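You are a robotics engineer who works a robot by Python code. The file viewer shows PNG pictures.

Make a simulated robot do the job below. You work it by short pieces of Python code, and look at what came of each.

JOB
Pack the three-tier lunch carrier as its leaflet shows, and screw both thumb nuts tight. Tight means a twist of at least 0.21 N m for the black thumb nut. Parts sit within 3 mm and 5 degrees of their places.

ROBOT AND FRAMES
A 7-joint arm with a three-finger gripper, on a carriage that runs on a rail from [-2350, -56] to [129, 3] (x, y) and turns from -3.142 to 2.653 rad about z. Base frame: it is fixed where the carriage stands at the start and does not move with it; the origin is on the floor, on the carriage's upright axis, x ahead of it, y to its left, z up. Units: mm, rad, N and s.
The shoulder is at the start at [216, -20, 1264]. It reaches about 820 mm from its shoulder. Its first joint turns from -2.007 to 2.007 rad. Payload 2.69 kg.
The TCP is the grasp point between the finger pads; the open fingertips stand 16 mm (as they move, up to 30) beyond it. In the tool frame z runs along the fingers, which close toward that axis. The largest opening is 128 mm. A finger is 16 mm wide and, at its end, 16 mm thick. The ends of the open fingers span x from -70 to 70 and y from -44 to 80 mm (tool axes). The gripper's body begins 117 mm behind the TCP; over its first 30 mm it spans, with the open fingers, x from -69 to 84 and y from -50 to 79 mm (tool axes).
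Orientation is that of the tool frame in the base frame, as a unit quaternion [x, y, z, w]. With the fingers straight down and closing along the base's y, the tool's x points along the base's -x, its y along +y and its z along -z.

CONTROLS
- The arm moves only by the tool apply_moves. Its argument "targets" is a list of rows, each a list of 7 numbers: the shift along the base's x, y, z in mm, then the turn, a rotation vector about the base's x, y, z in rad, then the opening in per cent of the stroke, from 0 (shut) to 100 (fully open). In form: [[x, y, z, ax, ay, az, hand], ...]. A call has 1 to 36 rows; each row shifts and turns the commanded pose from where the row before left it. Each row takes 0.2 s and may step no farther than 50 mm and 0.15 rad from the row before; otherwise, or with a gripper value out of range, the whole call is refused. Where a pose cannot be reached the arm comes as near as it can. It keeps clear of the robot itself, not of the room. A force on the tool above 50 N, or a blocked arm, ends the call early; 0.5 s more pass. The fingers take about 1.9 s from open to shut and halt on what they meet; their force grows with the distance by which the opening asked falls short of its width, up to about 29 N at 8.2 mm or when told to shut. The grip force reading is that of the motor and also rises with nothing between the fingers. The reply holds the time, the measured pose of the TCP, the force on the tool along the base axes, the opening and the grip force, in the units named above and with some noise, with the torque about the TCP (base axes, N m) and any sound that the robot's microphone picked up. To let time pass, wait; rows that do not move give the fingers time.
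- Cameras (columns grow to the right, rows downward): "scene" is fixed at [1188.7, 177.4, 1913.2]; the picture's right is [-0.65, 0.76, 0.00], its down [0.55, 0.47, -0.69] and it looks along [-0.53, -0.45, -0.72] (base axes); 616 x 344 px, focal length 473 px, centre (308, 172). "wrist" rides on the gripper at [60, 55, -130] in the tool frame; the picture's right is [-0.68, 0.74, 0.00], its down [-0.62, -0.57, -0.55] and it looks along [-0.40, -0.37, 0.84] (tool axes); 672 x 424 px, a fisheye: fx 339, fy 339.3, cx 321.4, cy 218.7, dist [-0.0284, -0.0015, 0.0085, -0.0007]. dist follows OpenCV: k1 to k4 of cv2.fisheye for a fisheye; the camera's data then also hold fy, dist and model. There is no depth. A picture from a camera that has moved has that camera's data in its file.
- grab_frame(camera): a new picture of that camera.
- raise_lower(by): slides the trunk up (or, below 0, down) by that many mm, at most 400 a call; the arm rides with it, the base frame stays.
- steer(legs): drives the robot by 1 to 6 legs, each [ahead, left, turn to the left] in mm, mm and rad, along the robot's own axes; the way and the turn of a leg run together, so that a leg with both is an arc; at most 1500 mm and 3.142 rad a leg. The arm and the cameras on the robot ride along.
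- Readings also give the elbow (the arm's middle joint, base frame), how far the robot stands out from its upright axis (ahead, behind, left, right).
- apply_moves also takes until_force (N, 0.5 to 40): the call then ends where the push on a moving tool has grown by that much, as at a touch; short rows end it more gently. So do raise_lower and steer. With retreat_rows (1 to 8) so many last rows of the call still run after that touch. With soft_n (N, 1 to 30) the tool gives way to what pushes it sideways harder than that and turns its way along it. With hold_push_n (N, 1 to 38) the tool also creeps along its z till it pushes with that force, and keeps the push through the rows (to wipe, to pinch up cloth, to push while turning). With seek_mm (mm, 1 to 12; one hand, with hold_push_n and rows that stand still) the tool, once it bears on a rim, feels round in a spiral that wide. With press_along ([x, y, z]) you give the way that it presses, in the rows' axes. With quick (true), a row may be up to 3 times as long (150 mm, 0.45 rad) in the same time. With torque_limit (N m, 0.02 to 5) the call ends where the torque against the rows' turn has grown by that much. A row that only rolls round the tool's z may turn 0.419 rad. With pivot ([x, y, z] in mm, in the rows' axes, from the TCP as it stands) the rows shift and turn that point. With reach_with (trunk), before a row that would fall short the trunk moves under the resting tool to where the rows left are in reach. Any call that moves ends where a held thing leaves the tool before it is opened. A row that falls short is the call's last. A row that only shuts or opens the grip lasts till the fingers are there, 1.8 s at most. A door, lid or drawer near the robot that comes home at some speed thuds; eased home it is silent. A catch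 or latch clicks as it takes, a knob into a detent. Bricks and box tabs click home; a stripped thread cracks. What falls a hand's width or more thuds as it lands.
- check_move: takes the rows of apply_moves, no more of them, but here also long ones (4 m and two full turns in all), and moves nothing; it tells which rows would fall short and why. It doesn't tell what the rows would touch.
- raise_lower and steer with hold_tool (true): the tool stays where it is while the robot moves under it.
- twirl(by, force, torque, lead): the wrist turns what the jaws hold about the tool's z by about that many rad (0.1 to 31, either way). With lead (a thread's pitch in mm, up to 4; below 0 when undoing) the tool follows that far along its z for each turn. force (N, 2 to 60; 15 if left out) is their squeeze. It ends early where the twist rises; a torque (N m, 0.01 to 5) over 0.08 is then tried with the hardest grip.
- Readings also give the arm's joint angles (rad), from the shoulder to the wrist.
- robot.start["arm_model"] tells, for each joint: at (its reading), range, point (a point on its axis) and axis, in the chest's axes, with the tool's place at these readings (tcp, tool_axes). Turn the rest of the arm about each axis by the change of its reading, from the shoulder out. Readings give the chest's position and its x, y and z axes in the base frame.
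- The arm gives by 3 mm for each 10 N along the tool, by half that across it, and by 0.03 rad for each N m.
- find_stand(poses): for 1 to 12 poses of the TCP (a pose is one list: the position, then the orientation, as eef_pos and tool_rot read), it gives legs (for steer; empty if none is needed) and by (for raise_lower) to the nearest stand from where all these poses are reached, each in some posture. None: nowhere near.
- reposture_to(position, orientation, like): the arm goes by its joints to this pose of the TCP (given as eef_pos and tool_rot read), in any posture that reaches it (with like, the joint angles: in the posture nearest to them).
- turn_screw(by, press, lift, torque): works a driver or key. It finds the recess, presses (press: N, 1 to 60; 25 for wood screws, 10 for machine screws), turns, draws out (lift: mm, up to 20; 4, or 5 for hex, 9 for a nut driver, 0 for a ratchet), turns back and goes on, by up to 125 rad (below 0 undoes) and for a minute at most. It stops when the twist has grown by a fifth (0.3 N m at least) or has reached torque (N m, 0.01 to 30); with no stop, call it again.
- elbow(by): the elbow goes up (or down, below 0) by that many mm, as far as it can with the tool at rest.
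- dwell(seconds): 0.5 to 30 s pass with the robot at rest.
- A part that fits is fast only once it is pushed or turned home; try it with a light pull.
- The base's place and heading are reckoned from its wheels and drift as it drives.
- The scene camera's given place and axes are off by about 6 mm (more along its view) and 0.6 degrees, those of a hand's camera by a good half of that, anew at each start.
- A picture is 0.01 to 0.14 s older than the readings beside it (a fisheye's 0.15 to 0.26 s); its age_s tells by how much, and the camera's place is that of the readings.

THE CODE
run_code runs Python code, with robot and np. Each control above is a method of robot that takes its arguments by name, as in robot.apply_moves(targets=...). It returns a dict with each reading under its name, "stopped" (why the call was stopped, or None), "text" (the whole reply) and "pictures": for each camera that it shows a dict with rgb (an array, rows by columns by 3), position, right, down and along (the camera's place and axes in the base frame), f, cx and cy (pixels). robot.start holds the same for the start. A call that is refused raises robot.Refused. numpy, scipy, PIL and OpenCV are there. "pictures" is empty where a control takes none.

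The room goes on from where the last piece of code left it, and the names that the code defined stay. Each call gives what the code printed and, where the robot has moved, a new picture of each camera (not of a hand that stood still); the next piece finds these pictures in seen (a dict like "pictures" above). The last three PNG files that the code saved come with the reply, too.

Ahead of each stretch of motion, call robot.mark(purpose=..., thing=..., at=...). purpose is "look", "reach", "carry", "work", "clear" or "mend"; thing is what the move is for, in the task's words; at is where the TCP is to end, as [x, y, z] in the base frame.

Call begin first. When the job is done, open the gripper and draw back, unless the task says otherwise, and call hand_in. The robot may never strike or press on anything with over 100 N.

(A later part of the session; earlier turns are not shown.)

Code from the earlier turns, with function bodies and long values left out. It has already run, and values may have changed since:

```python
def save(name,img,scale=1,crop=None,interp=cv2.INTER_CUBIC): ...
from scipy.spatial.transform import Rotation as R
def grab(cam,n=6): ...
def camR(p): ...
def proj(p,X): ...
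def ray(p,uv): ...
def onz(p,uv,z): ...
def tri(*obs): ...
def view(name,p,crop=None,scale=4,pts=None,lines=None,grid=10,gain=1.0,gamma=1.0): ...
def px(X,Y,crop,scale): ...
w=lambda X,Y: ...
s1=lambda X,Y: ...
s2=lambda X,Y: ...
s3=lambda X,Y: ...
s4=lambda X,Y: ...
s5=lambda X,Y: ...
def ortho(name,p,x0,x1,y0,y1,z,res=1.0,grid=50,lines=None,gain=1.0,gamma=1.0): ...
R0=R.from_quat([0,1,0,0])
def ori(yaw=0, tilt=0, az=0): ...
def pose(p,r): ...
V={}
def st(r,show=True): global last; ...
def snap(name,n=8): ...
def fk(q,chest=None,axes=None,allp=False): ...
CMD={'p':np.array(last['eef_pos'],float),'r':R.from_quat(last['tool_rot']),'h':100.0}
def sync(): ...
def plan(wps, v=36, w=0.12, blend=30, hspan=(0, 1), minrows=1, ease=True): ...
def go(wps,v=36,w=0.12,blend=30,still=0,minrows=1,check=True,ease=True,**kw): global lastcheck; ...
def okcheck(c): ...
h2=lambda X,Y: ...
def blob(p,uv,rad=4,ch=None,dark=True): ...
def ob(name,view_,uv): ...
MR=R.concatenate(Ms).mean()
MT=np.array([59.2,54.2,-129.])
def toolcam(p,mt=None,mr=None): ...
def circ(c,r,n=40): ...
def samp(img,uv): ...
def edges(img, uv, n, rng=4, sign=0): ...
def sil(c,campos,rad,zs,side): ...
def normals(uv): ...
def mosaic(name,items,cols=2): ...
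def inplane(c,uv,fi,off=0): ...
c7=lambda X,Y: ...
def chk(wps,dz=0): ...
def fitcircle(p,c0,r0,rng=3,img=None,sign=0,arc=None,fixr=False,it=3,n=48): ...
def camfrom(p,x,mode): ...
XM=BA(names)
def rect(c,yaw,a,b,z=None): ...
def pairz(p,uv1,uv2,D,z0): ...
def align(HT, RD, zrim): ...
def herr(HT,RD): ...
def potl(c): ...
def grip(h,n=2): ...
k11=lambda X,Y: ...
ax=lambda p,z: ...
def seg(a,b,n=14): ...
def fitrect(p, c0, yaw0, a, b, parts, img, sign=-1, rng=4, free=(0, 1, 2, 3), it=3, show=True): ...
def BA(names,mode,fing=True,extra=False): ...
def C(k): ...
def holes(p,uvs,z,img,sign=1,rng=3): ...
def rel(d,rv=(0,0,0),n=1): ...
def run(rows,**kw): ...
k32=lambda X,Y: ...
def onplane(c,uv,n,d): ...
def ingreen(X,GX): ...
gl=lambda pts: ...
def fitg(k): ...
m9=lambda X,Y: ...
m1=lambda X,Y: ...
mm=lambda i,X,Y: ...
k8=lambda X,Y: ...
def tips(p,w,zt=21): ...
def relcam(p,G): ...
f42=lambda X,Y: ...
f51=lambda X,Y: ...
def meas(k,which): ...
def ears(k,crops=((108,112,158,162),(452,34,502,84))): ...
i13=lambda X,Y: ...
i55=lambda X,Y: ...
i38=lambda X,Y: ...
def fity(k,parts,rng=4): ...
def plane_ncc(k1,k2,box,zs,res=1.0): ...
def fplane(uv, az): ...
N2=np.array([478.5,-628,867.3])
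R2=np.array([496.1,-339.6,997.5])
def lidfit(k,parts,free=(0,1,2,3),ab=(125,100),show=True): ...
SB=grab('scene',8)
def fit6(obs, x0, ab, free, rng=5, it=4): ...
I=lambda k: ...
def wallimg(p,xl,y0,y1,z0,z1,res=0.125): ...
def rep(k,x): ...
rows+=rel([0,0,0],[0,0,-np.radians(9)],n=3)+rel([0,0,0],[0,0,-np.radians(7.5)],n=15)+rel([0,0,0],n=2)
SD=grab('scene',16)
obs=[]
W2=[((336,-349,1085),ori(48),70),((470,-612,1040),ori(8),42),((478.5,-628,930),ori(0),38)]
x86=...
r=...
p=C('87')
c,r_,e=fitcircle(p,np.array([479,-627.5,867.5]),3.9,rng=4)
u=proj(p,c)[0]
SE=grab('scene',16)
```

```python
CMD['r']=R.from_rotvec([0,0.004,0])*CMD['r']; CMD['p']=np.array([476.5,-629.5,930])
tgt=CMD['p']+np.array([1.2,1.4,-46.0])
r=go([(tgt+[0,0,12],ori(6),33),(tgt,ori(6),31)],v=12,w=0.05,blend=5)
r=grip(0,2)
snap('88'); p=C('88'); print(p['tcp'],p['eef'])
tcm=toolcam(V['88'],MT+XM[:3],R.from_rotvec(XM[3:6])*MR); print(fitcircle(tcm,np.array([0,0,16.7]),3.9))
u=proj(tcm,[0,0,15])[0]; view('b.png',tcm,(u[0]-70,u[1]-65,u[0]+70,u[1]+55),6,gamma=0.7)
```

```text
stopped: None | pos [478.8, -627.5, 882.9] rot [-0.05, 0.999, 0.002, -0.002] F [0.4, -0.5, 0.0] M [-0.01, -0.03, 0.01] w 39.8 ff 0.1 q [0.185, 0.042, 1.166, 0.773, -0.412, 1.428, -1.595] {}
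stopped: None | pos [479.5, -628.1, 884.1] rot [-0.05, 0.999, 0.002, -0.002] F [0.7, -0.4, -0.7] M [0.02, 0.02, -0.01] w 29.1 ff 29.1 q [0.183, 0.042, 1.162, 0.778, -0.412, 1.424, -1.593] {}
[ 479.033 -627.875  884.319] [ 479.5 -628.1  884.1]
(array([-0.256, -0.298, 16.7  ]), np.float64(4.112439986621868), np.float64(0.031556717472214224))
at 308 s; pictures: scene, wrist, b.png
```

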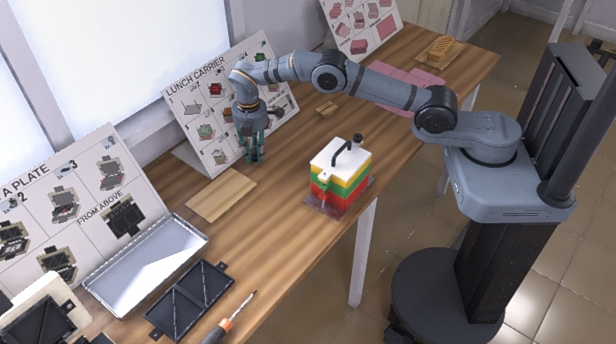

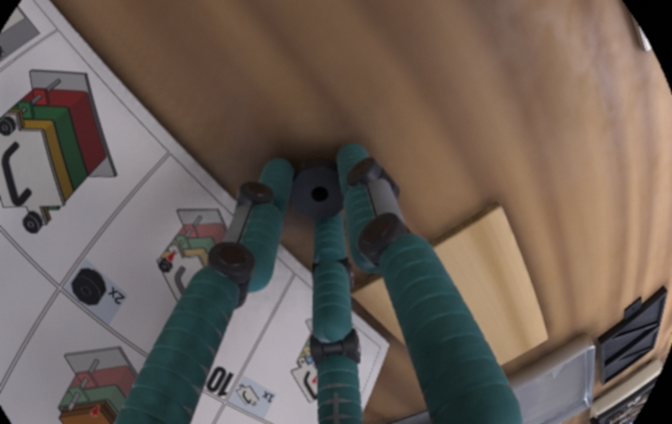

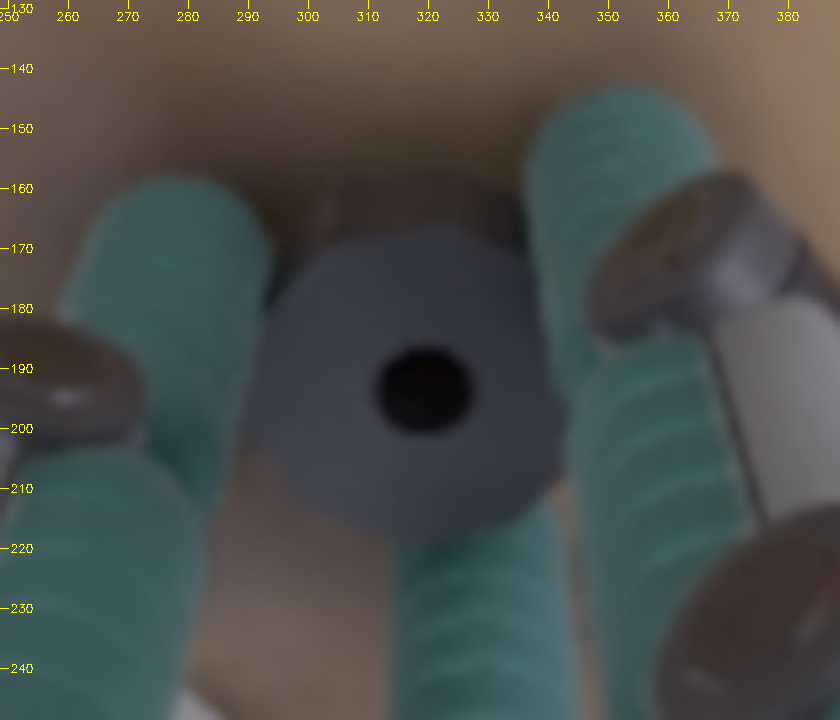

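```python
robot.mark(purpose='carry',thing='second black thumb nut',at=[496.3,-339.6,1030])
r=go([((479,-618,960),ori(18)),((490,-460,1082),ori(56)),((496,-339.8,1076),ori(75))],v=36,w=0.12,blend=50,still=2)
snap('89'); p=C('89'); print(p['tcp'],p['eef'],r['mean force'],p['rot'].apply([0,0,1]))
u=proj(p,R2)[0]; ax_=np.array([p['tcp']+p['rot'].apply([0,0,z]) for z in np.linspace(15,95,9)]); print(u)
view('b.png',p,(u[0]-50,u[1]-40,u[0]+50,u[1]+60),10,lines=[circ(R2,4),ax_],gamma=1.2)
view('a.png',p,(u[0]-15,u[1]-15,u[0]+15,u[1]+15),24,grid=5,gamma=1.5)
```

```text
stopped: None | pos [497.4, -339.4, 1076.1] rot [-0.61, 0.792, 0.001, 0.0] F [-0.3, -0.4, -0.7] M [-0.02, -0.04, 0.02] w 29.0 ff 29.0 q [0.049, -0.278, 0.103, 1.871, -0.393, 1.381, -2.334] {}
[ 497.41  -340.42  1076.115] [ 497.4 -339.4 1076.1] [-0.13, 0.15, -0.01] [-0.002  0.001 -1.   ]
[322.132 146.571]
at 311 s; pictures: scene, wrist, b.png, a.png
```

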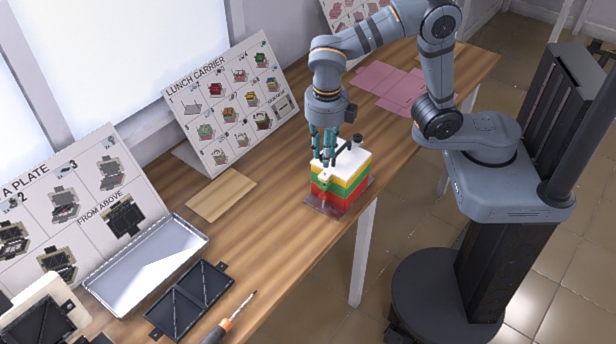

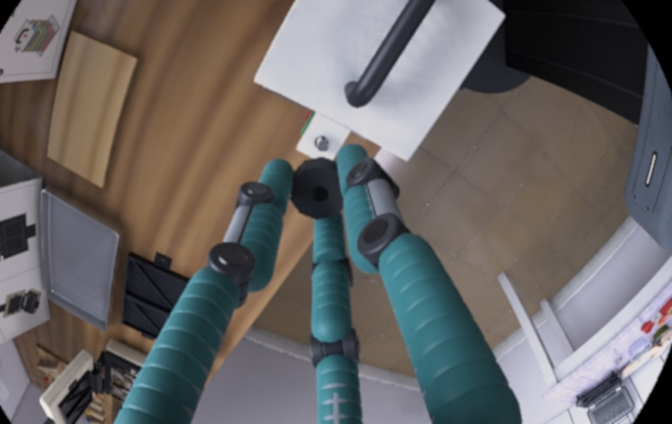

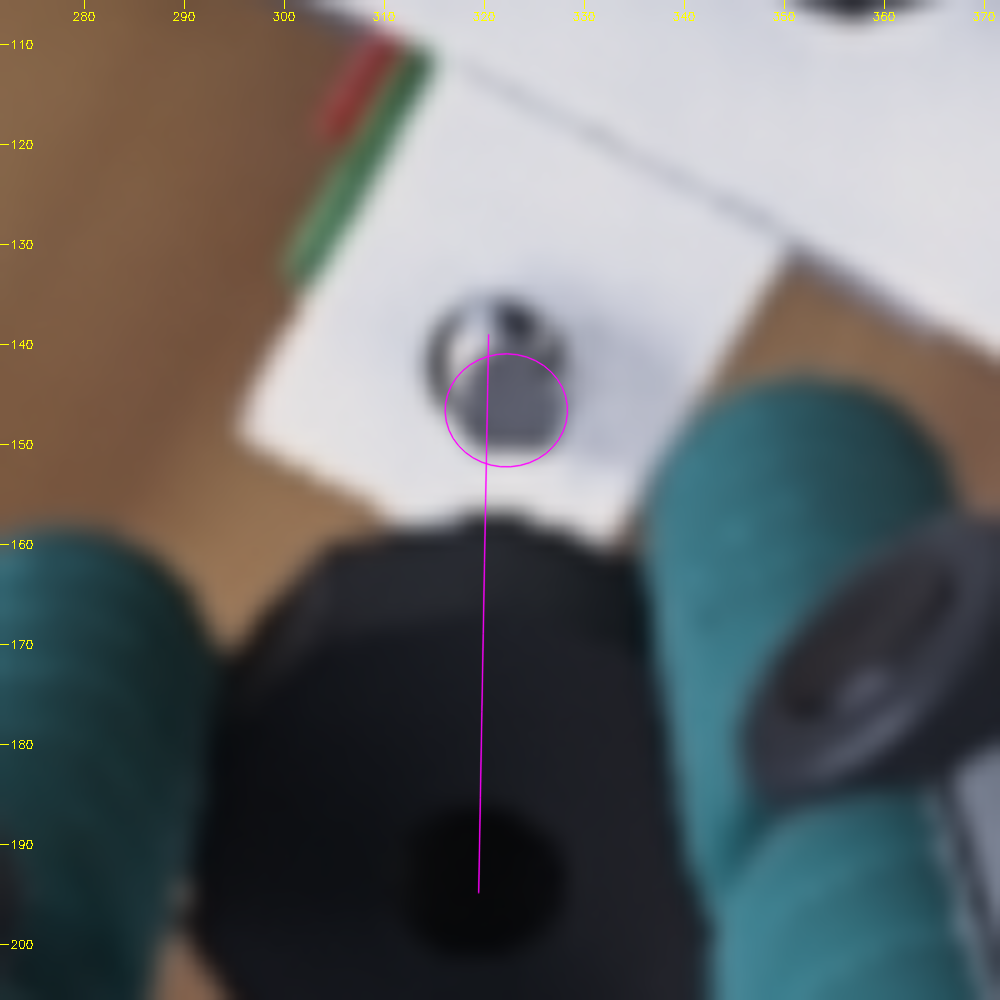

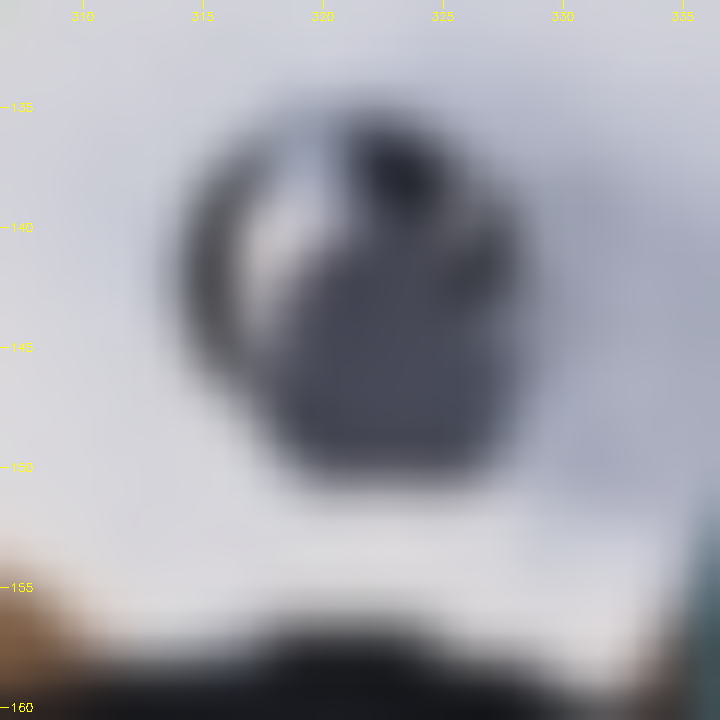

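```python
parts2=[(3,5,56),(0,-56,-20),(0,30,56),(1,-56,56)]
x89=fit6([(*I('89'),parts2)],[415,-346,990,0,0,3.9],(128,119.5),(0,1,2,5),rng=4); rep('89',x89)
x89b=fit6([(*I('89'),parts2)],[415,-346,990,0,0,3.9],(128,119.5),(0,1,2,3,4,5),rng=4); rep('89',x89b)
for z in (996,997.5,999): print(z,onz(p,[(322.8,146.0)],z)[0],onz(p,[(322.8,146.0)],z)[0]-p['tcp']-p['rot'].apply([-0.3,-0.25,34.5]))
print(tri((p,(322.8,146.0)),(C('74'),(462.3,154.9))))
print('handle',onz(p,[(350,107)],1015)[0])
```

```text
[ 415.203 -346.632  989.827    0.       0.       4.393  128.     119.5  ] res 0.11 [np.float64(1.0)]
89 ear1,rim,ear2 [[333.4, -352.9, 989.8], [351.4, -351.5, 989.8], [497.0, -340.4, 989.8]] tcp [ 497.41  -340.42  1076.115] tcp-rim z 86.29
[ 415.271 -346.656  990.048   -0.156    0.498    4.486  128.     119.5  ] res 0.07 [np.float64(1.0)]
89 ear1,rim,ear2 [[333.5, -353.1, 990.8], [351.5, -351.7, 990.6], [497.0, -340.2, 989.3]] tcp [ 497.41  -340.42  1076.115] tcp-rim z 85.51
996 [ 496.004 -339.137  996.   ] [ -1.657   1.025 -45.615]
997.5 [ 495.523 -339.455  997.5  ] [ -2.137   0.708 -44.115]
999 [ 495.043 -339.772  999.   ] [ -2.618   0.39  -42.615]
(array([ 496.092, -339.207,  996.553]), [0.25, 0.25])
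handle [ 460.897 -343.472 1015.   ]
at 311 s; pictures: none, as the robot has not moved
```

```python
R2b=np.array([495.9,-339.2,996.6])
off2=R.from_euler('z',-x89[5],degrees=True).apply(R2b-x89[:3]); print(off2)
r=go([(CMD['p']+[-1.7,0.9,-41.5],ori(96))],v=16,w=0.12,still=2)
snap('90'); p=C('90'); print(p['tcp'],p['eef'],r['mean force'])
def rodoff(k,parts):
    q=C(k); x=fit6([(*I(k),parts)],x89[:6],(128,119.5),(0,1,2,5),rng=4)
    rod=R.from_euler('z',x[5],degrees=True).apply(off2)+x[:3]; d=rod-q['tcp']-q['rot'].apply([-0.3,-0.25,34.5]); print('rod - nut bottom',d); return d
view('b.png',p,(150,0,520,260),3.5,lines=[rect(x89[:3],x89[5],128,119.5)],grid=20)
```

```text
[81.029  1.228  6.773]
stopped: None | pos [495.3, -337.9, 1035.2] rot [0.74, -0.672, 0.002, 0.003] F [0.3, 0.7, -0.4] M [-0.01, -0.01, 0.0] w 29.0 ff 28.8 q [0.099, -0.36, 0.145, 2.0, -0.325, 1.168, -2.587] {}
[ 494.955 -338.403 1035.658] [ 495.3 -337.9 1035.2] [-0.27, -0.21, 0.05]
at 312 s; pictures: scene, wrist, b.png
```

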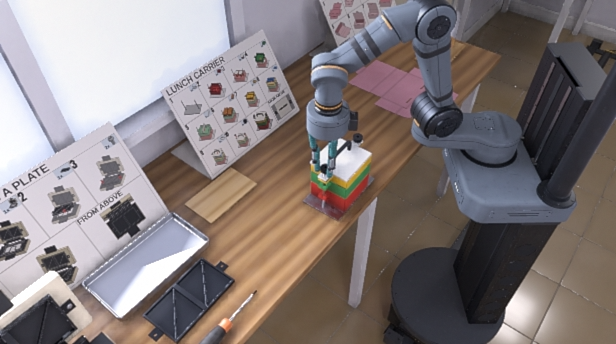

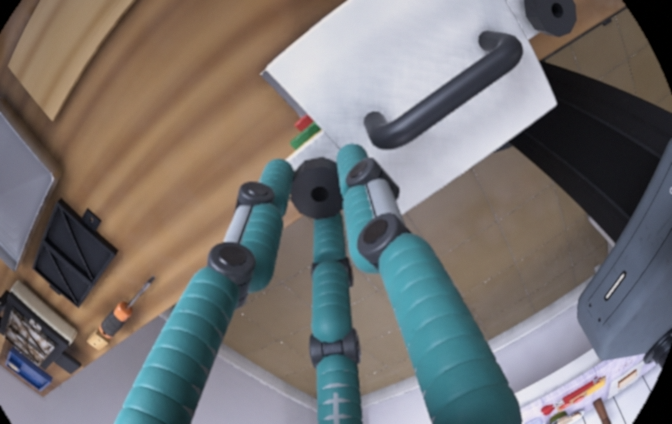

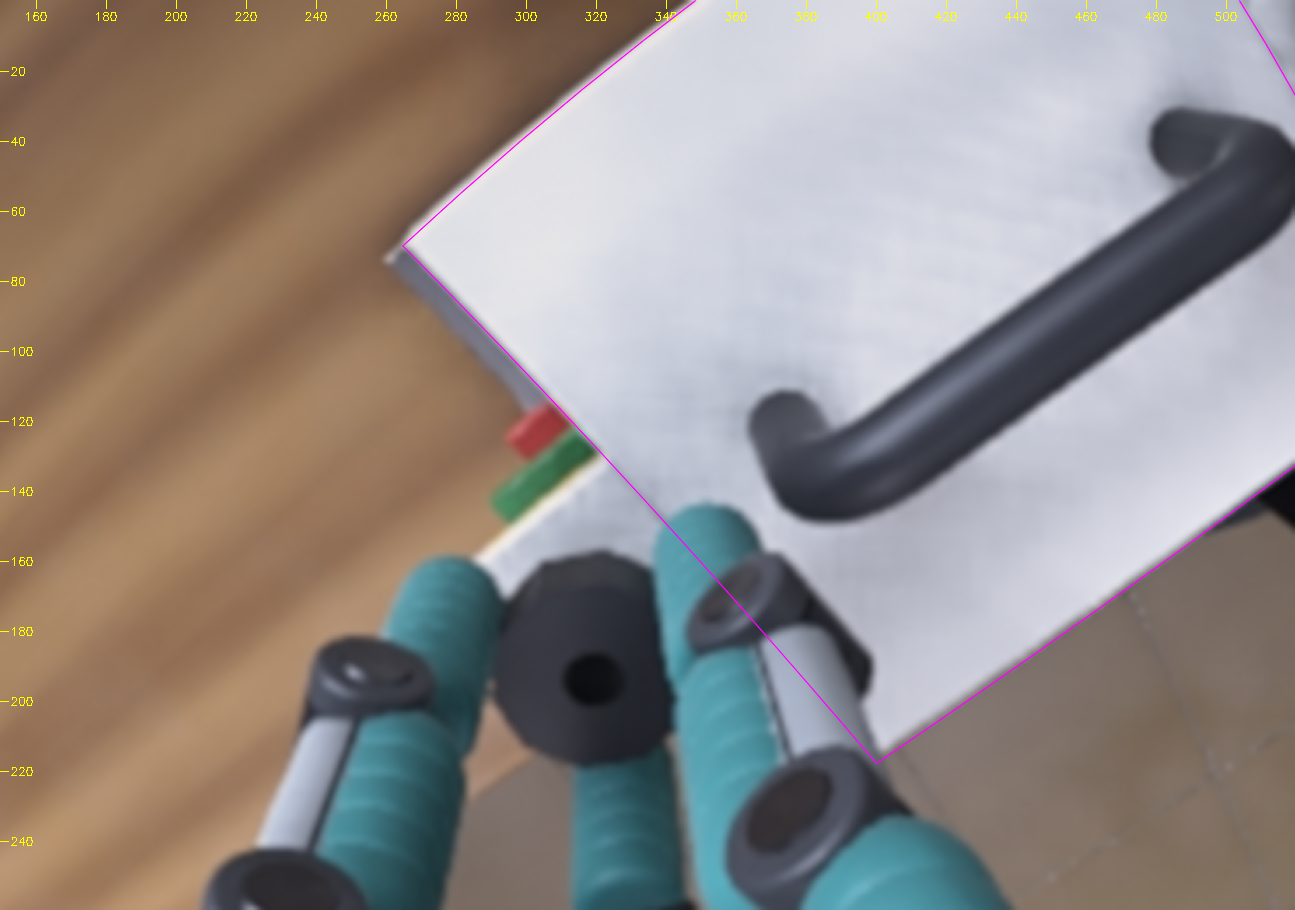

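```python
parts3=[(3,10,58),(0,-56,-20),(1,-56,56),(2,32,56)]
d=rodoff('90',parts3); print(p['rot'].apply([0,0,1]), R2b-p['tcp']-p['rot'].apply([-0.3,-0.25,34.5]))
```

```text
[ 415.146 -347.285  990.021    0.       0.       4.067  128.     119.5  ] res 0.25 [np.float64(1.0)]
rod - nut bottom [ 0.736 -2.012 -4.362]
[-0.001 -0.006 -1.   ] [ 0.752 -0.899 -4.556]
at 312 s; pictures: none, as the robot has not moved
```

```python
r=run(rel([0.7,-1.7,-2.5],[0.004,0,0],n=2))
r=run(rel([0,0,0],n=8),hold_push_n=4)
print(r.get('mean force'))
snap('91'); p=C('91'); print(p['tcp'],p['eef']); d=rodoff('91',parts3); print(p['rot'].apply([0,0,1]),r["joints allow a turn about the tool's z of"])
tcm=toolcam(V['91'],MT+XM[:3],R.from_rotvec(XM[3:6])*MR); print(fitcircle(tcm,np.array([0,0,16.7]),3.9))
```

```text
stopped: None | pos [496.0, -340.8, 1031.5] rot [0.741, -0.672, 0.002, -0.002] F [0.4, -0.8, 0.5] M [0.01, 0.01, 0.03] w 29.0 ff 29.0 q [0.106, -0.358, 0.157, 2.0, -0.309, 1.148, -2.595] {}
stopped: None | pos [496.0, -339.5, 1027.8] rot [0.741, -0.672, 0.002, -0.002] F [-0.1, 2.5, 5.5] M [-0.01, 0.02, 0.0] w 29.0 ff 28.6 q [0.106, -0.358, 0.164, 2.009, -0.304, 1.131, -2.588] {}
[0.33, 1.57, 1.23]
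[ 496.183 -339.378 1027.986] [ 496.  -339.5 1027.8]
[ 415.089 -346.912  990.115    0.       0.       4.012  128.     119.5  ] res 0.29 [np.float64(1.0)]
rod - nut bottom [-0.766 -0.966  3.4  ]
[ 0.006  0.    -1.   ] [6.109, -0.524]
(array([-0.299, -0.407, 16.7  ]), np.float64(4.109655993944862), np.float64(0.028593507070993063))
at 315 s; pictures: scene, wrist
```

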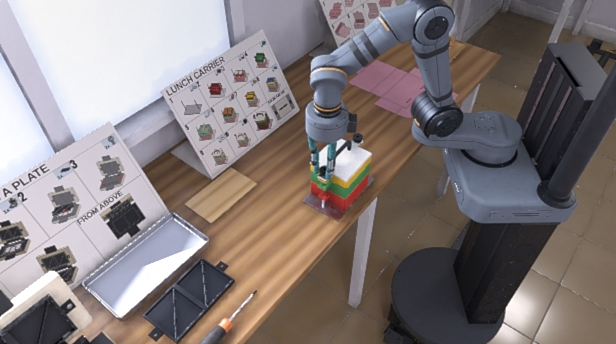

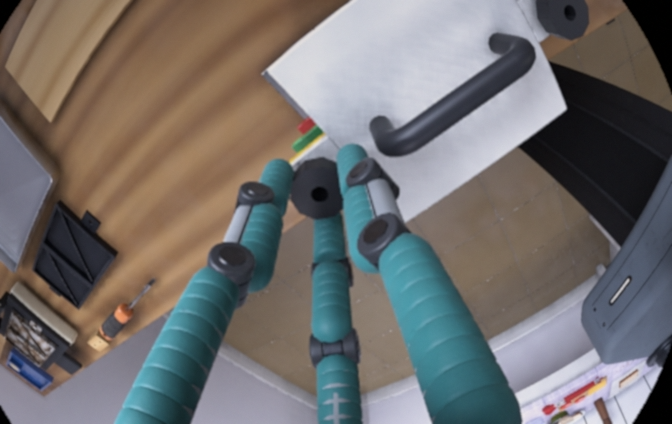

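```python
robot.mark(purpose='work',thing='second black thumb nut',at=[496,-339.5,1024])
r=run(rel([0,0.2,0],[0,0,-0.2],n=1)+rel([0,0,0],[0,0,-5.15],n=14)+rel([0,0,0],[0,0,-0.2],n=1)+rel([0,0,0],n=2),hold_push_n=4,torque_limit=0.2)
print(r.get('mean force'))
if not r['stopped']:
    F=np.array(r['mean force'])
    r=run(rel([0.12*F[0],0.12*F[1],0.3*F[2]+0.9],n=2)+rel([0,0,0],n=3)); print(r.get('mean force'))
snap('92'); p=C('92'); print(p['tcp'],p['eef'],r["joints allow a turn about the tool's z of"])
```

```text
stopped: None | pos [497.1, -339.7, 1025.6] rot [0.932, -0.364, 0.0, -0.004] F [0.0, 0.5, 2.7] M [0.02, 0.03, 0.04] w 29.0 ff 28.5 q [-0.646, 0.764, 0.244, 1.897, -0.318, 1.178, 2.58] {}
[-0.89, 1.36, 3.27]
stopped: None | pos [497.1, -339.7, 1025.6] rot [0.932, -0.361, -0.001, -0.002] F [-2.4, 2.5, 0.9] M [-0.01, 0.01, -0.03] w 29.0 ff 28.7 q [-0.644, 0.763, 0.244, 1.897, -0.319, 1.178, 2.576] {}
[-1.5, 2.29, 0.09]
[ 496.82  -339.807 1026.631] [ 497.1 -339.7 1025.6] [0.524, -5.934]
at 320 s; pictures: scene, wrist
```

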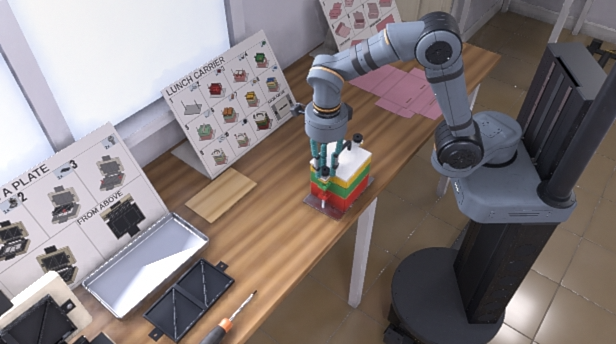

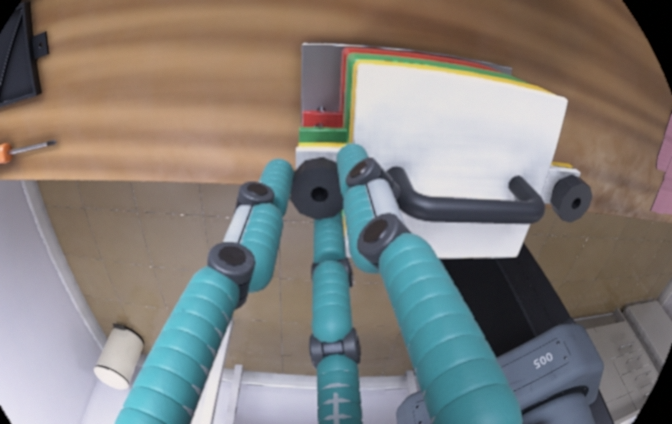

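```python
r=run(rel([-0.2,0.3,1.0],n=1)+rel([0,0,0],n=3)); print(r.get('mean force'))
snap('93'); p=C('93'); print(p['tcp'],p['eef'])
view('b.png',p,(280,30,610,270),4,grid=20)
```

```text
stopped: None | pos [497.1, -339.7, 1025.6] rot [0.933, -0.361, -0.001, -0.002] F [-1.5, 1.4, -4.9] M [-0.09, -0.03, -0.05] w 29.0 ff 29.5 q [-0.644, 0.763, 0.243, 1.899, -0.319, 1.178, 2.574] {}
[-1.9, 2.18, -5.5]
[ 496.833 -339.801 1026.637] [ 497.1 -339.7 1025.6]
at 321 s; pictures: scene, wrist, b.png
```

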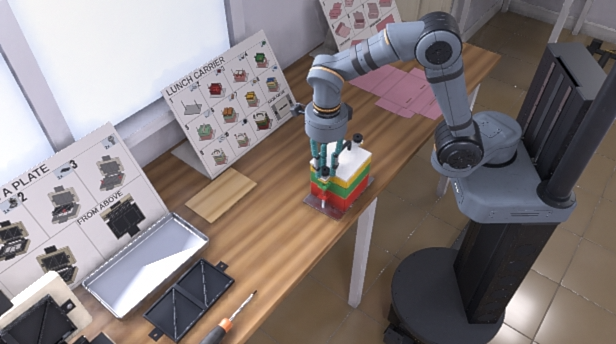

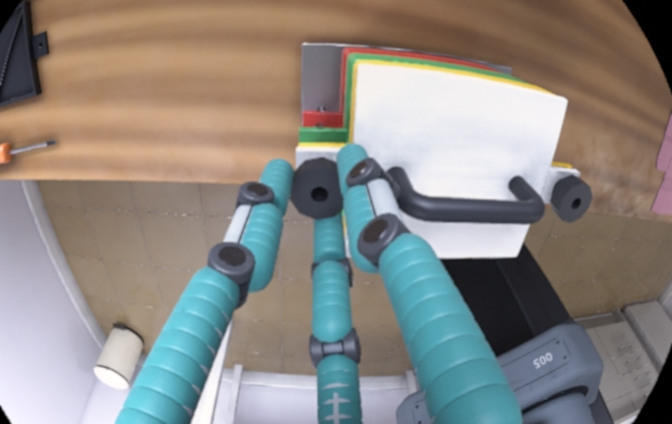

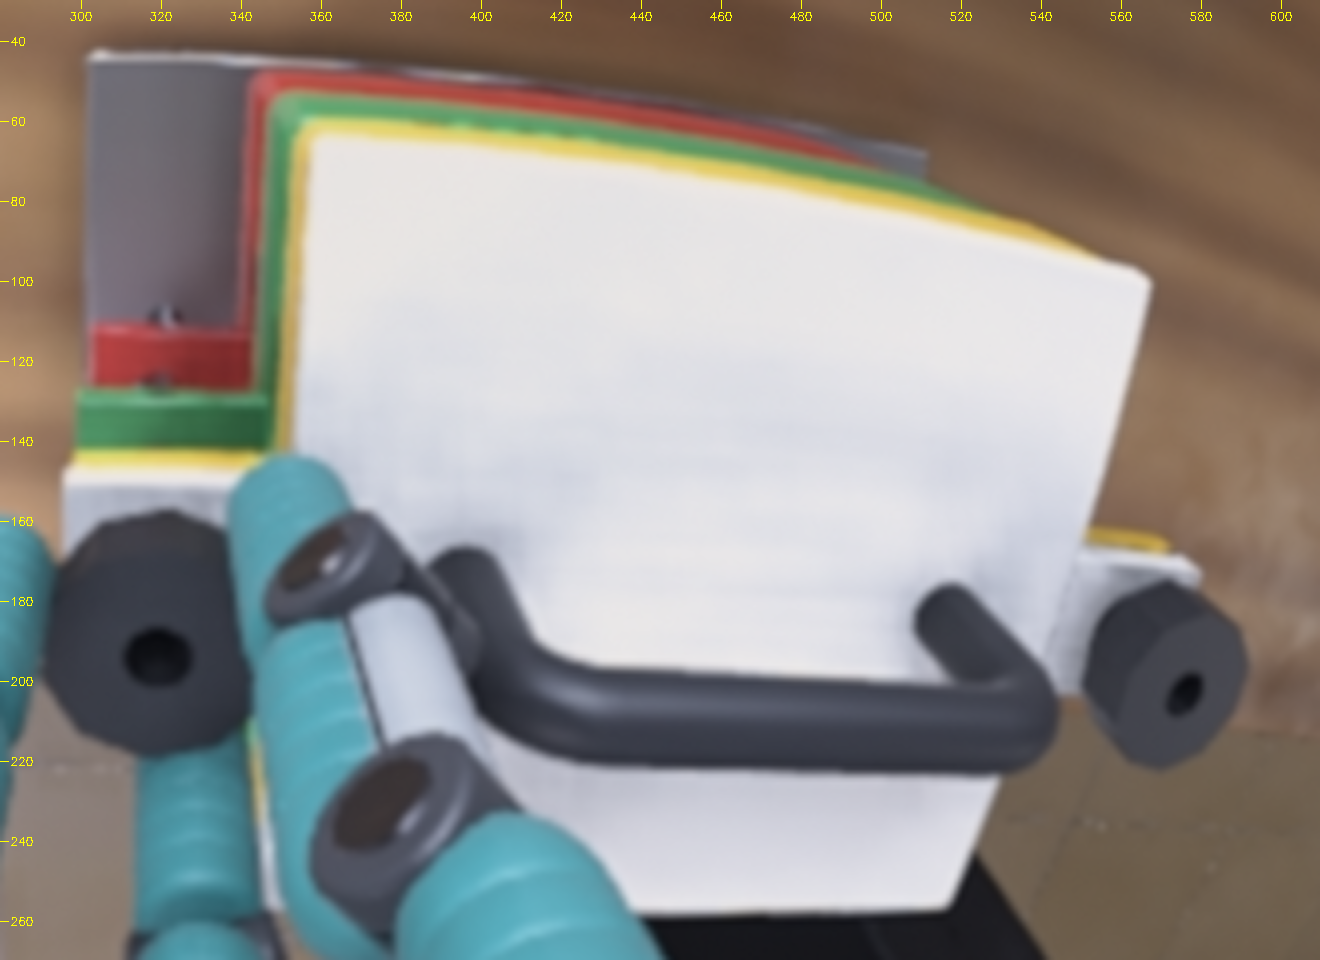

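```python
def back(a,dz=0.):
    n=max(1,int(np.ceil((a-0.4)/0.4))); CMD['h']=26.5
    return run([[0,0,dz,0,0,0,26.5]]+([[0,0,0,0,0,0,26.5]] if dz else [])+rel([0,0,0],[0,0,0.2])+rel([0,0,0],[0,0,a-0.4],n=n)+rel([0,0,0],[0,0,0.2]))
def fwd(a,h=19.5,step=0.38,tl=0.12):
    n=int(np.ceil((a-step)/step)); CMD['h']=float(h); k=-1.25/2/np.pi; s=step/2
    return run([[0,0,0,0,0,0,float(h)]]+rel([0,0,k*s],[0,0,-s])+rel([0,0,k*(a-step)],[0,0,-(a-step)],n=n)+rel([0,0,k*s],[0,0,-s]),torque_limit=tl)
for i in range(2):
    r=back(5.5,-0.6 if i==0 else 0.)
    if r['stopped']: break
    r=fwd(5.5)
    if r['stopped']: break
snap('94'); p=C('94'); print(p['tcp'],p['eef'],r.get("joints allow a turn about the tool's z of"))
tcm=toolcam(V['94'],MT+XM[:3],R.from_rotvec(XM[3:6])*MR); print(fitcircle(tcm,np.array([0,0,16.7]),3.9))
view('b.png',p,(280,30,610,270),4,grid=20)
```

```text
stopped: None | pos [496.7, -338.8, 1028.5] rot [0.726, -0.687, 0.001, 0.0] F [-0.1, -0.7, -0.6] M [-0.02, 0.0, 0.01] w 33.9 ff 0.1 q [0.15, -0.431, 0.169, 2.0, -0.312, 1.14, -2.513] {}
stopped: None | pos [496.6, -340.3, 1028.0] rot [0.933, -0.36, 0.0, 0.001] F [1.9, -3.1, 0.4] M [-0.1, -0.09, 0.01] w 29.1 ff 11.2 q [-0.63, 0.742, 0.232, 1.915, -0.321, 1.168, 2.588] {}
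stopped: None | pos [496.0, -340.2, 1025.4] rot [0.726, -0.687, -0.001, 0.001] F [0.1, -0.5, -0.7] M [0.0, 0.01, -0.05] w 33.7 ff 0.1 q [0.138, -0.408, 0.175, 2.005, -0.309, 1.131, -2.524] {}
stopped: None | pos [496.4, -340.6, 1025.2] rot [0.933, -0.359, 0.002, -0.001] F [1.9, -2.4, 0.6] M [-0.17, -0.1, 0.0] w 29.2 ff 10.8 q [-0.616, 0.726, 0.23, 1.925, -0.311, 1.155, 2.588] {}
[ 496.439 -341.02  1025.427] [ 496.4 -340.6 1025.2] [0.524, -5.934]
(array([-0.837, -0.952, 16.7  ]), np.float64(4.161725412790569), np.float64(0.05265667122412232))
at 337 s; pictures: scene, wrist, b.png
```

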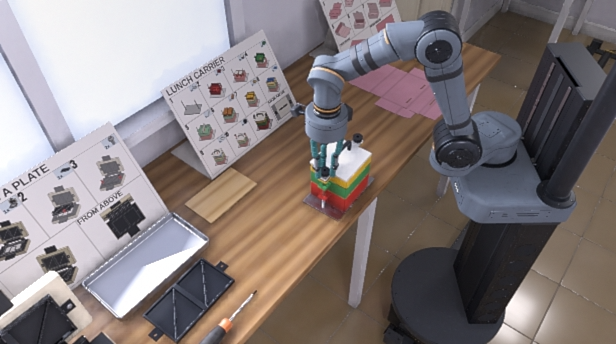

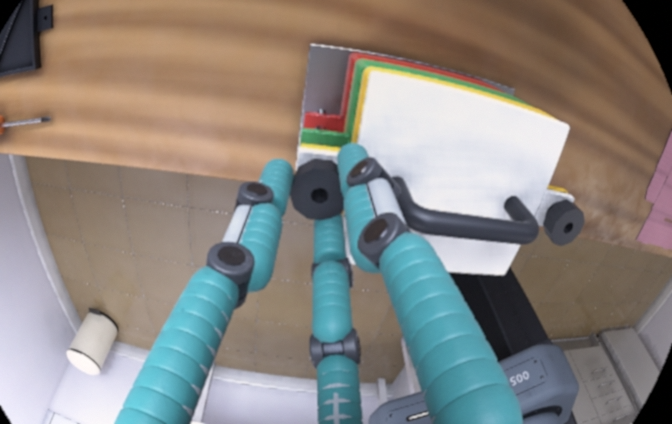

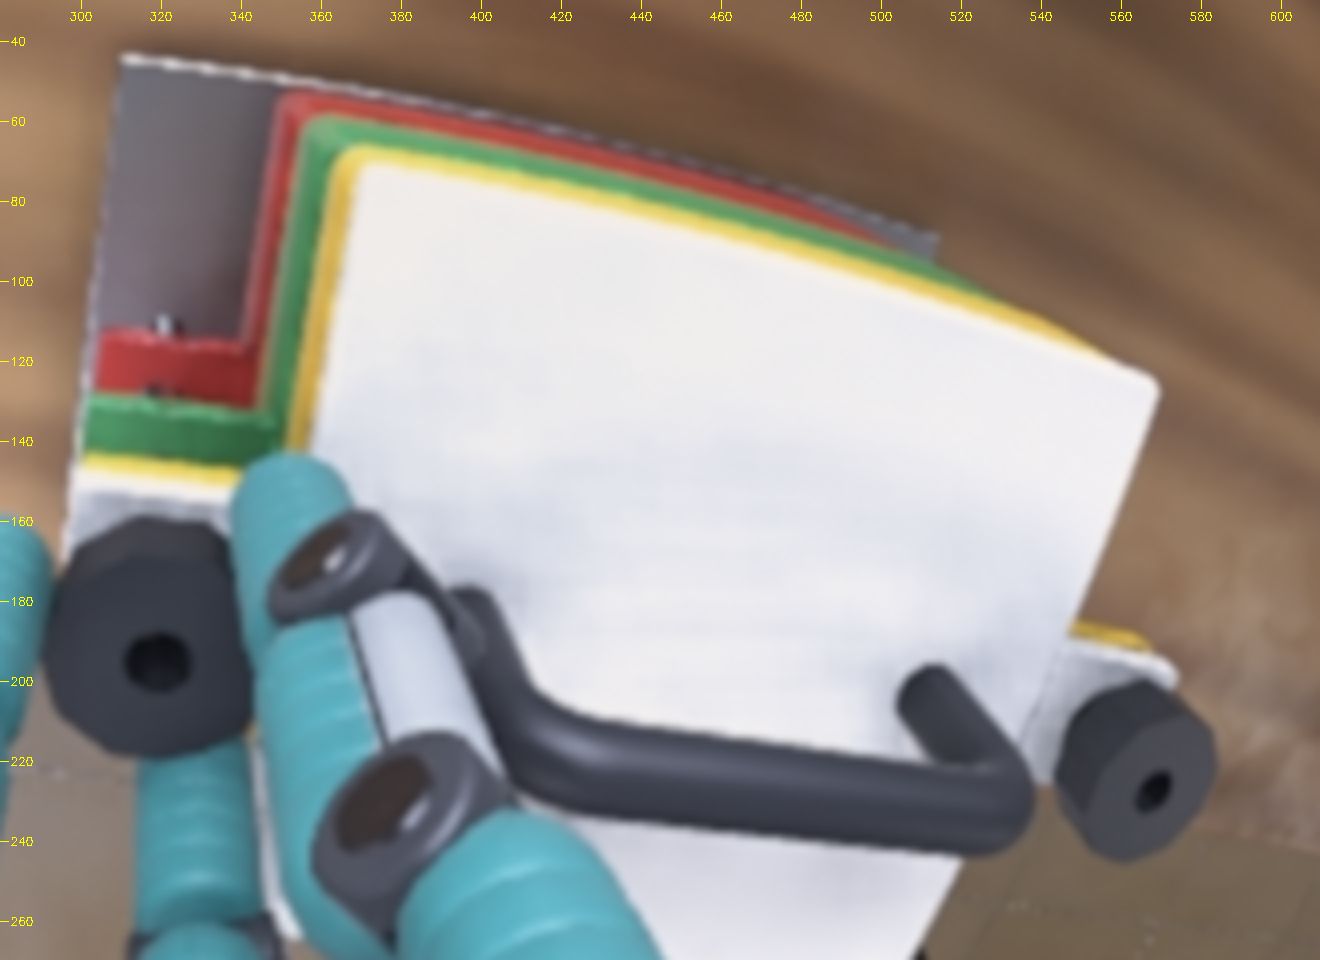

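```python
parts4=[(3,-56,56),(0,-56,-22),(2,-56,-20),(2,25,56),(1,-56,0)]
x93=fit6([(*I('93'),parts4)],[415,-346,990,0,0,4],(128,119.5),(0,1,2,3,4,5),rng=4); rep('93',x93)
x94=fit6([(*I('94'),parts4)],[414.5,-338,990,0,0,-2],(128,119.5),(0,1,2,3,4,5),rng=6); rep('94',x94)
for k,x in (('93',x93),('94',x94)):
    q=C(k); RL=R.from_euler('xyz',x[3:6],degrees=True); print(k,'tcp in lid',RL.inv().apply(q['tcp']-x[:3]),'tool z in lid',RL.inv().apply(q['rot'].apply([0,0,1])),'tool z',q['rot'].apply([0,0,1]))
SF=grab('scene',16)
mosaic('a.png',[(SE,(295,128,380,225),8,dict(grid=10,gamma=1.0)),(SF,(295,128,380,225),8,dict(grid=10,gamma=1.0))])
mosaic('b.png',[(C('93'),(280,135,360,230),8,dict(grid=10,gamma=.6)),(C('94'),(280,135,360,230),8,dict(grid=10,gamma=.6))])
```

```text
[ 416.607 -347.429  990.215   -0.211    0.83     4.08   128.     119.5  ] res 0.11 [np.float64(0.98)]
93 ear1,rim,ear2 [[334.8, -353.3, 991.4], [352.8, -352.0, 991.1], [498.4, -341.6, 989.0]] tcp [ 496.833 -339.801 1026.637] tcp-rim z 35.5
[ 415.972 -340.007  990.416   -0.042    1.484   -1.518  128.     119.5  ] res 0.1 [np.float64(0.95)]
94 ear1,rim,ear2 [[334.0, -337.8, 992.5], [352.0, -338.3, 992.1], [497.9, -342.2, 988.3]] tcp [ 496.439 -341.02  1025.427] tcp-rim z 33.35
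93 tcp in lid [80.03   1.762 37.592] tool z in lid [ 0.015  0.009 -1.   ] tool z [-0.     0.005 -1.   ]
94 tcp in lid [79.531  1.091 37.084] tool z in lid [ 0.03   0.002 -1.   ] tool z [ 0.004  0.001 -1.   ]
at 337 s; pictures: a.png, b.png
```

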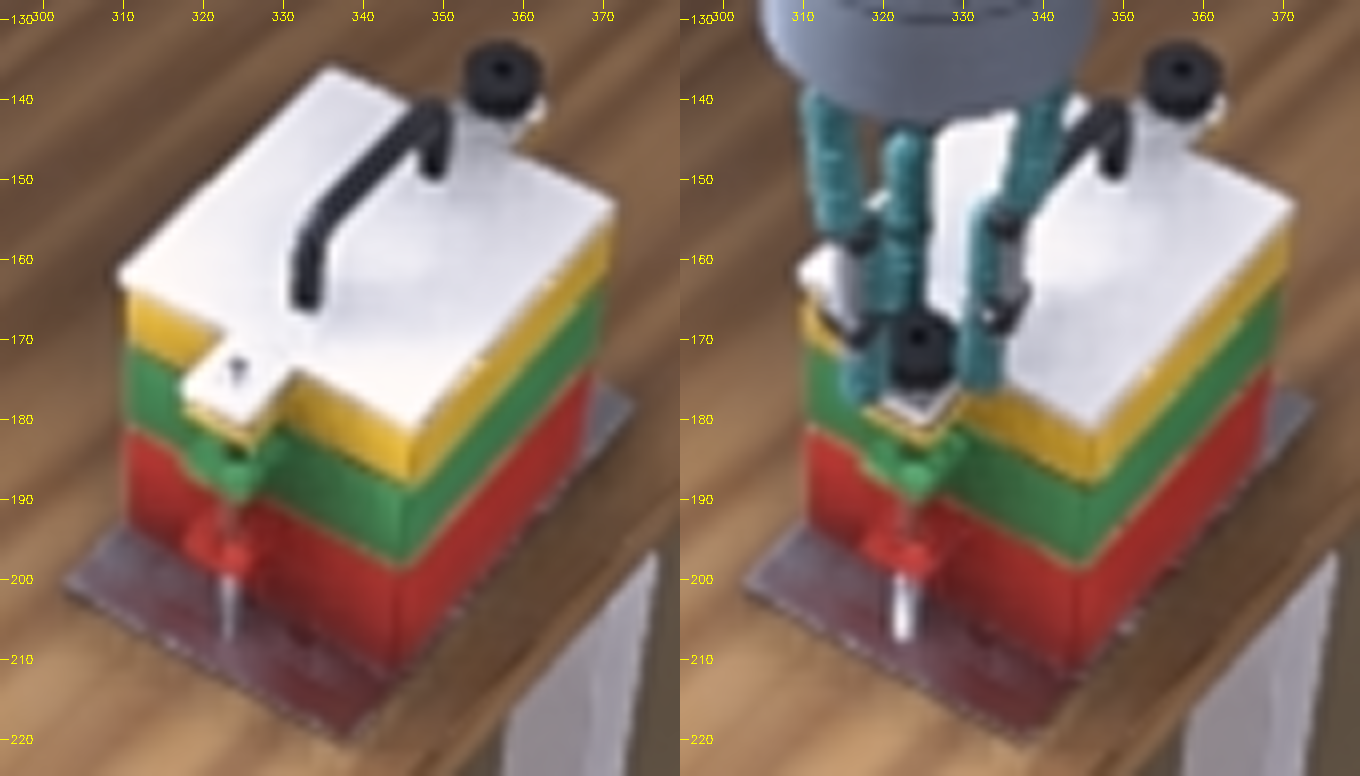

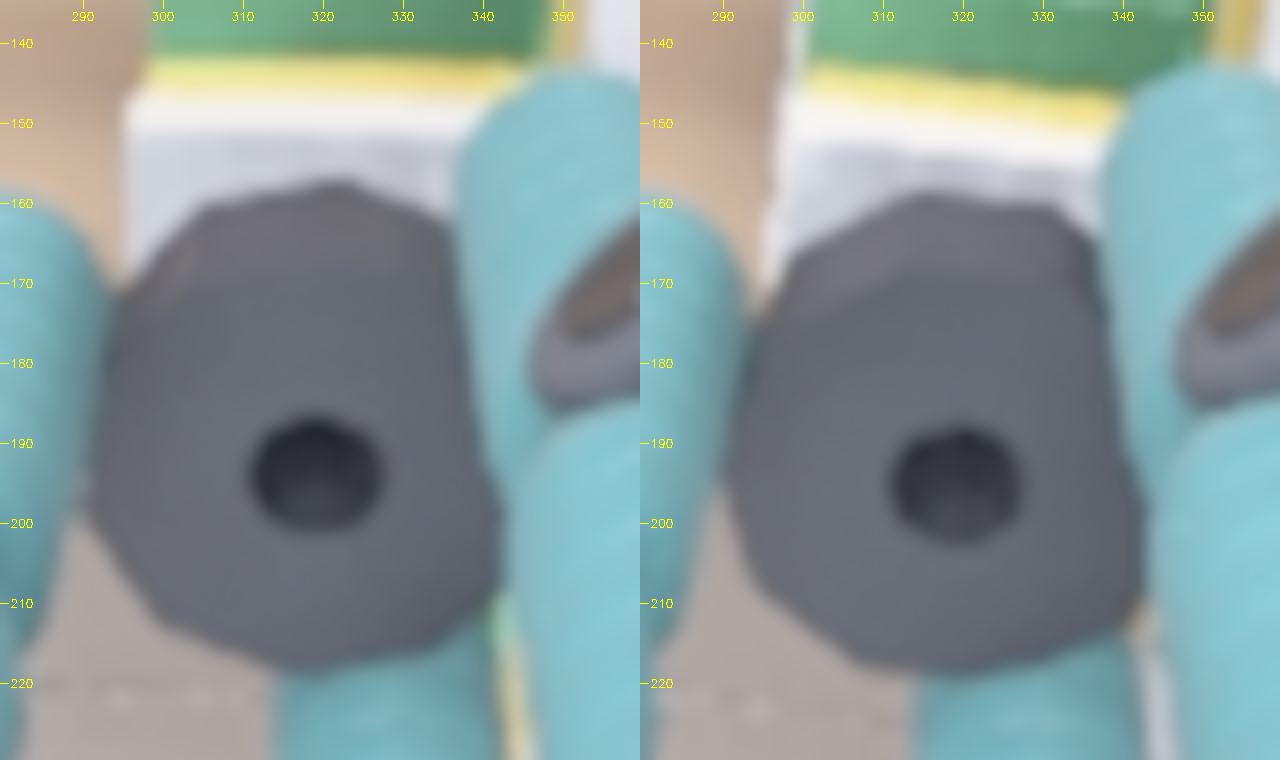

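```python
r=st(robot.dwell(seconds=0.5)); print(r['mean force'])
snap('95'); p=C('95')
x95=fit6([(*I('95'),parts4)],x93[:6],(128,119.5),(0,1,2,5),rng=4); rep('95',x95)
for k,x in (('93',x93),('95',x95)):
    q=C(k); RL=R.from_euler('xyz',x[3:6],degrees=True); print(k,'tcp in lid',RL.inv().apply(q['tcp']-x[:3]),'tool z in lid',RL.inv().apply(q['rot'].apply([0,0,1])),'tool z',q['rot'].apply([0,0,1]))
    tcm=toolcam(V[k],MT+XM[:3],R.from_rotvec(XM[3:6])*MR); print(fitcircle(tcm,np.array([0,0,16.7]),3.9))
mosaic('b.png',[(C('93'),(280,105,360,230),8,dict(grid=10,gamma=.6)),(C('95'),(280,105,360,230),8,dict(grid=10,gamma=.6))])
```

```text
stopped: None | pos [496.4, -340.6, 1025.2] rot [0.934, -0.358, 0.002, -0.001] F [1.5, -1.7, -0.4] M [-0.16, -0.11, -0.03] w 29.2 ff 11.7 q [-0.614, 0.724, 0.23, 1.925, -0.311, 1.155, 2.588] {}
[1.73, -1.41, -0.26]
[ 416.245 -348.214  990.959   -0.211    0.83     4.196  128.     119.5  ] res 0.11 [np.float64(0.97)]
95 ear1,rim,ear2 [[334.5, -354.2, 992.1], [352.4, -352.9, 991.9], [498.0, -342.2, 989.8]] tcp [ 496.448 -341.062 1025.386] tcp-rim z 33.5
93 tcp in lid [80.03   1.762 37.592] tool z in lid [ 0.015  0.009 -1.   ] tool z [-0.     0.005 -1.   ]
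(array([-0.308, -0.485, 16.7  ]), np.float64(4.139307181503625), np.float64(0.03990431929912397))
95 tcp in lid [80.004  1.134 35.594] tool z in lid [ 0.018  0.004 -1.   ] tool z [ 0.004  0.001 -1.   ]
(array([-0.857, -0.959, 16.7  ]), np.float64(4.1555599295408046), np.float64(0.06182666392968983))
at 338 s; pictures: scene, wrist, b.png
```

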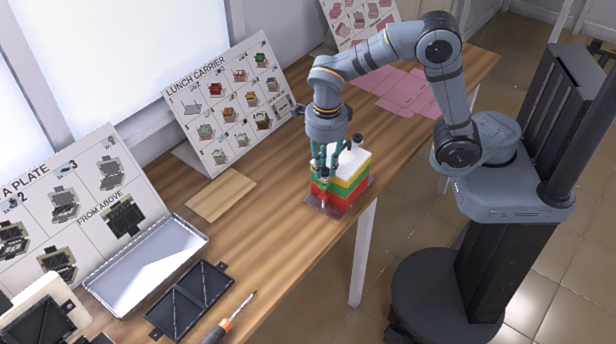

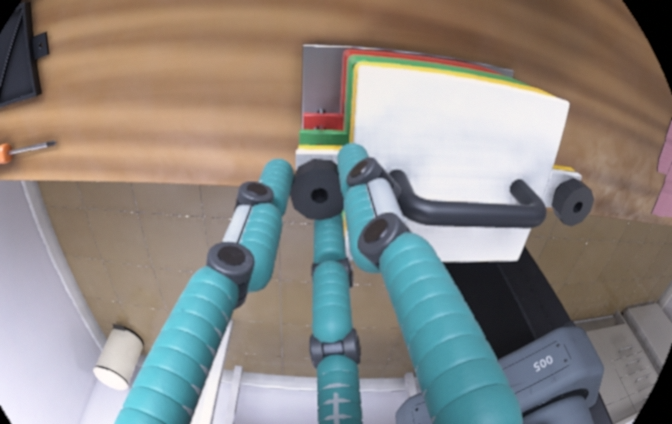

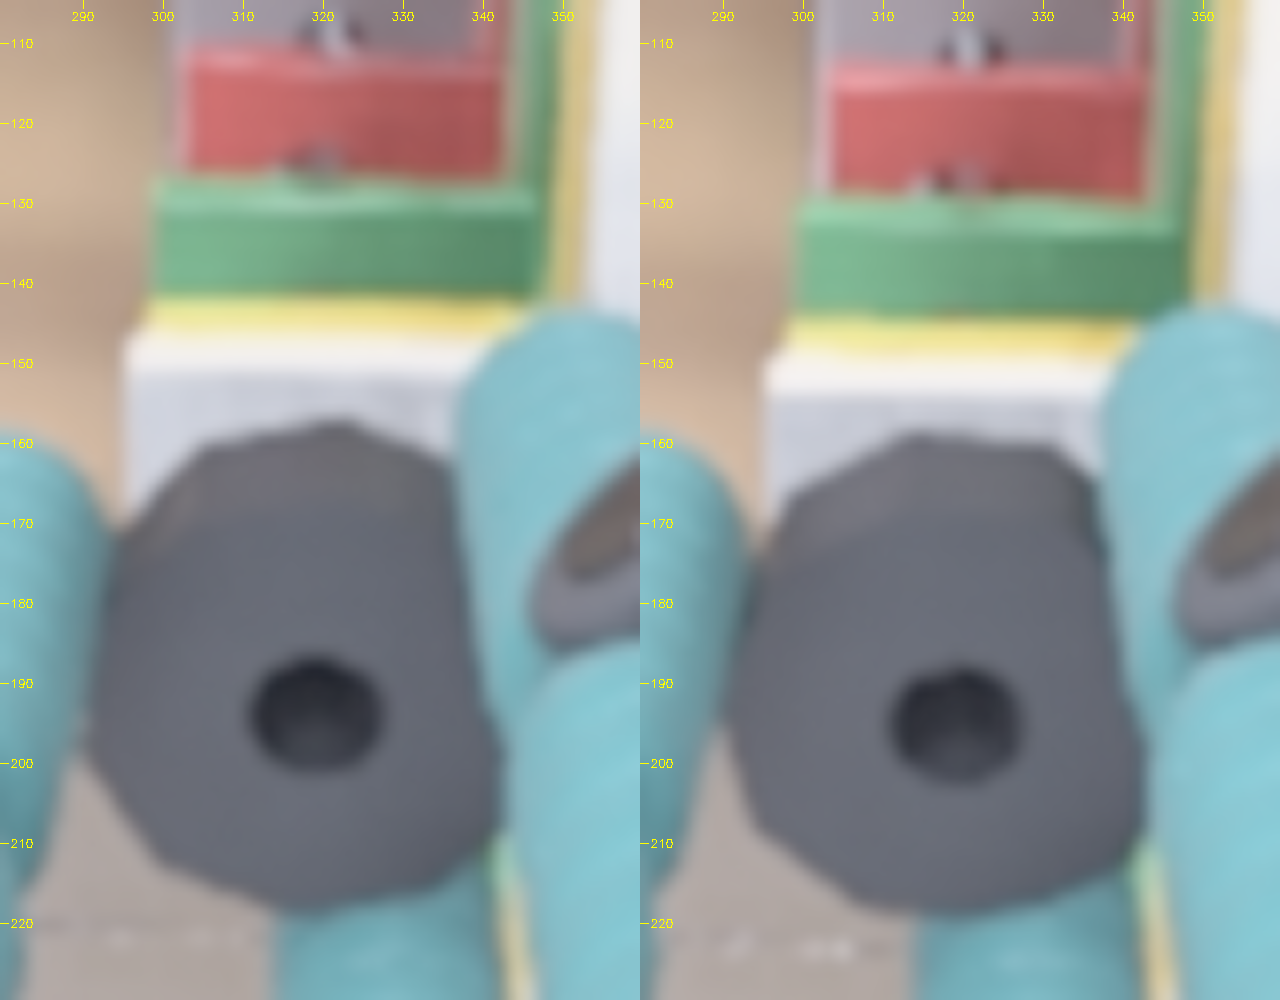

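```python
r=back(5.5)
r=fwd(5.5,step=0.34)
print(r['text'][-200:])
if not r['stopped']:
    CMD['h']=26.5
    r=run([[0,0,0.5,0,0,0,26.5]]+rel([0,0,0],[0,0,0.2])+rel([0,0,0],[0,0,5.1],n=13)+rel([0,0,0],[0,0,0.2])+rel([0,0,0],n=2))
snap('96'); p=C('96'); print(p['tcp'],p['eef'],r.get("joints allow a turn about the tool's z of"))
tcm=toolcam(V['96'],MT+XM[:3],R.from_rotvec(XM[3:6])*MR); print(fitcircle(tcm,np.array([0,0,16.7]),3.9))
```

```text
stopped: None | pos [496.6, -337.7, 1026.2] rot [0.728, -0.685, 0.0, 0.0] F [0.4, -0.1, 0.1] M [0.04, 0.01, -0.01] w 33.6 ff 0.0 q [0.15, -0.431, 0.175, 2.007, -0.305, 1.124, -2.517] {}
stopped: None | pos [497.3, -339.9, 1024.1] rot [0.933, -0.361, 0.001, -0.003] F [1.8, 2.4, 2.5] M [0.06, -0.02, 0.03] w 29.2 ff 11.1 q [-0.637, 0.754, 0.244, 1.911, -0.311, 1.161, 2.58] {}
 y, heading: [126.7, 5.0, -0.86]
stands out: [592.0, 1795.0, 242.0, 2158.0]
chest position: [127.3, 3.2, 1133.1]
chest axes: [[0.651, -0.7591, 0.0002], [0.7591, 0.651, -0.0003], [0.0001, 0.0003, 1.0]]
stopped: None | pos [496.3, -340.2, 1022.2] rot [0.726, -0.688, -0.001, -0.003] F [-0.5, -0.7, -0.5] M [-0.01, 0.01, 0.01] w 33.0 ff 0.0 q [0.161, -0.438, 0.183, 2.004, -0.297, 1.121, -2.52] {}
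[ 496.127 -340.874 1022.212] [ 496.3 -340.2 1022.2] [5.934, -0.524]
(array([-0.656, -1.236, 16.7  ]), np.float64(4.065889991586535), np.float64(0.0420516865287075))
at 350 s; pictures: scene, wrist
```

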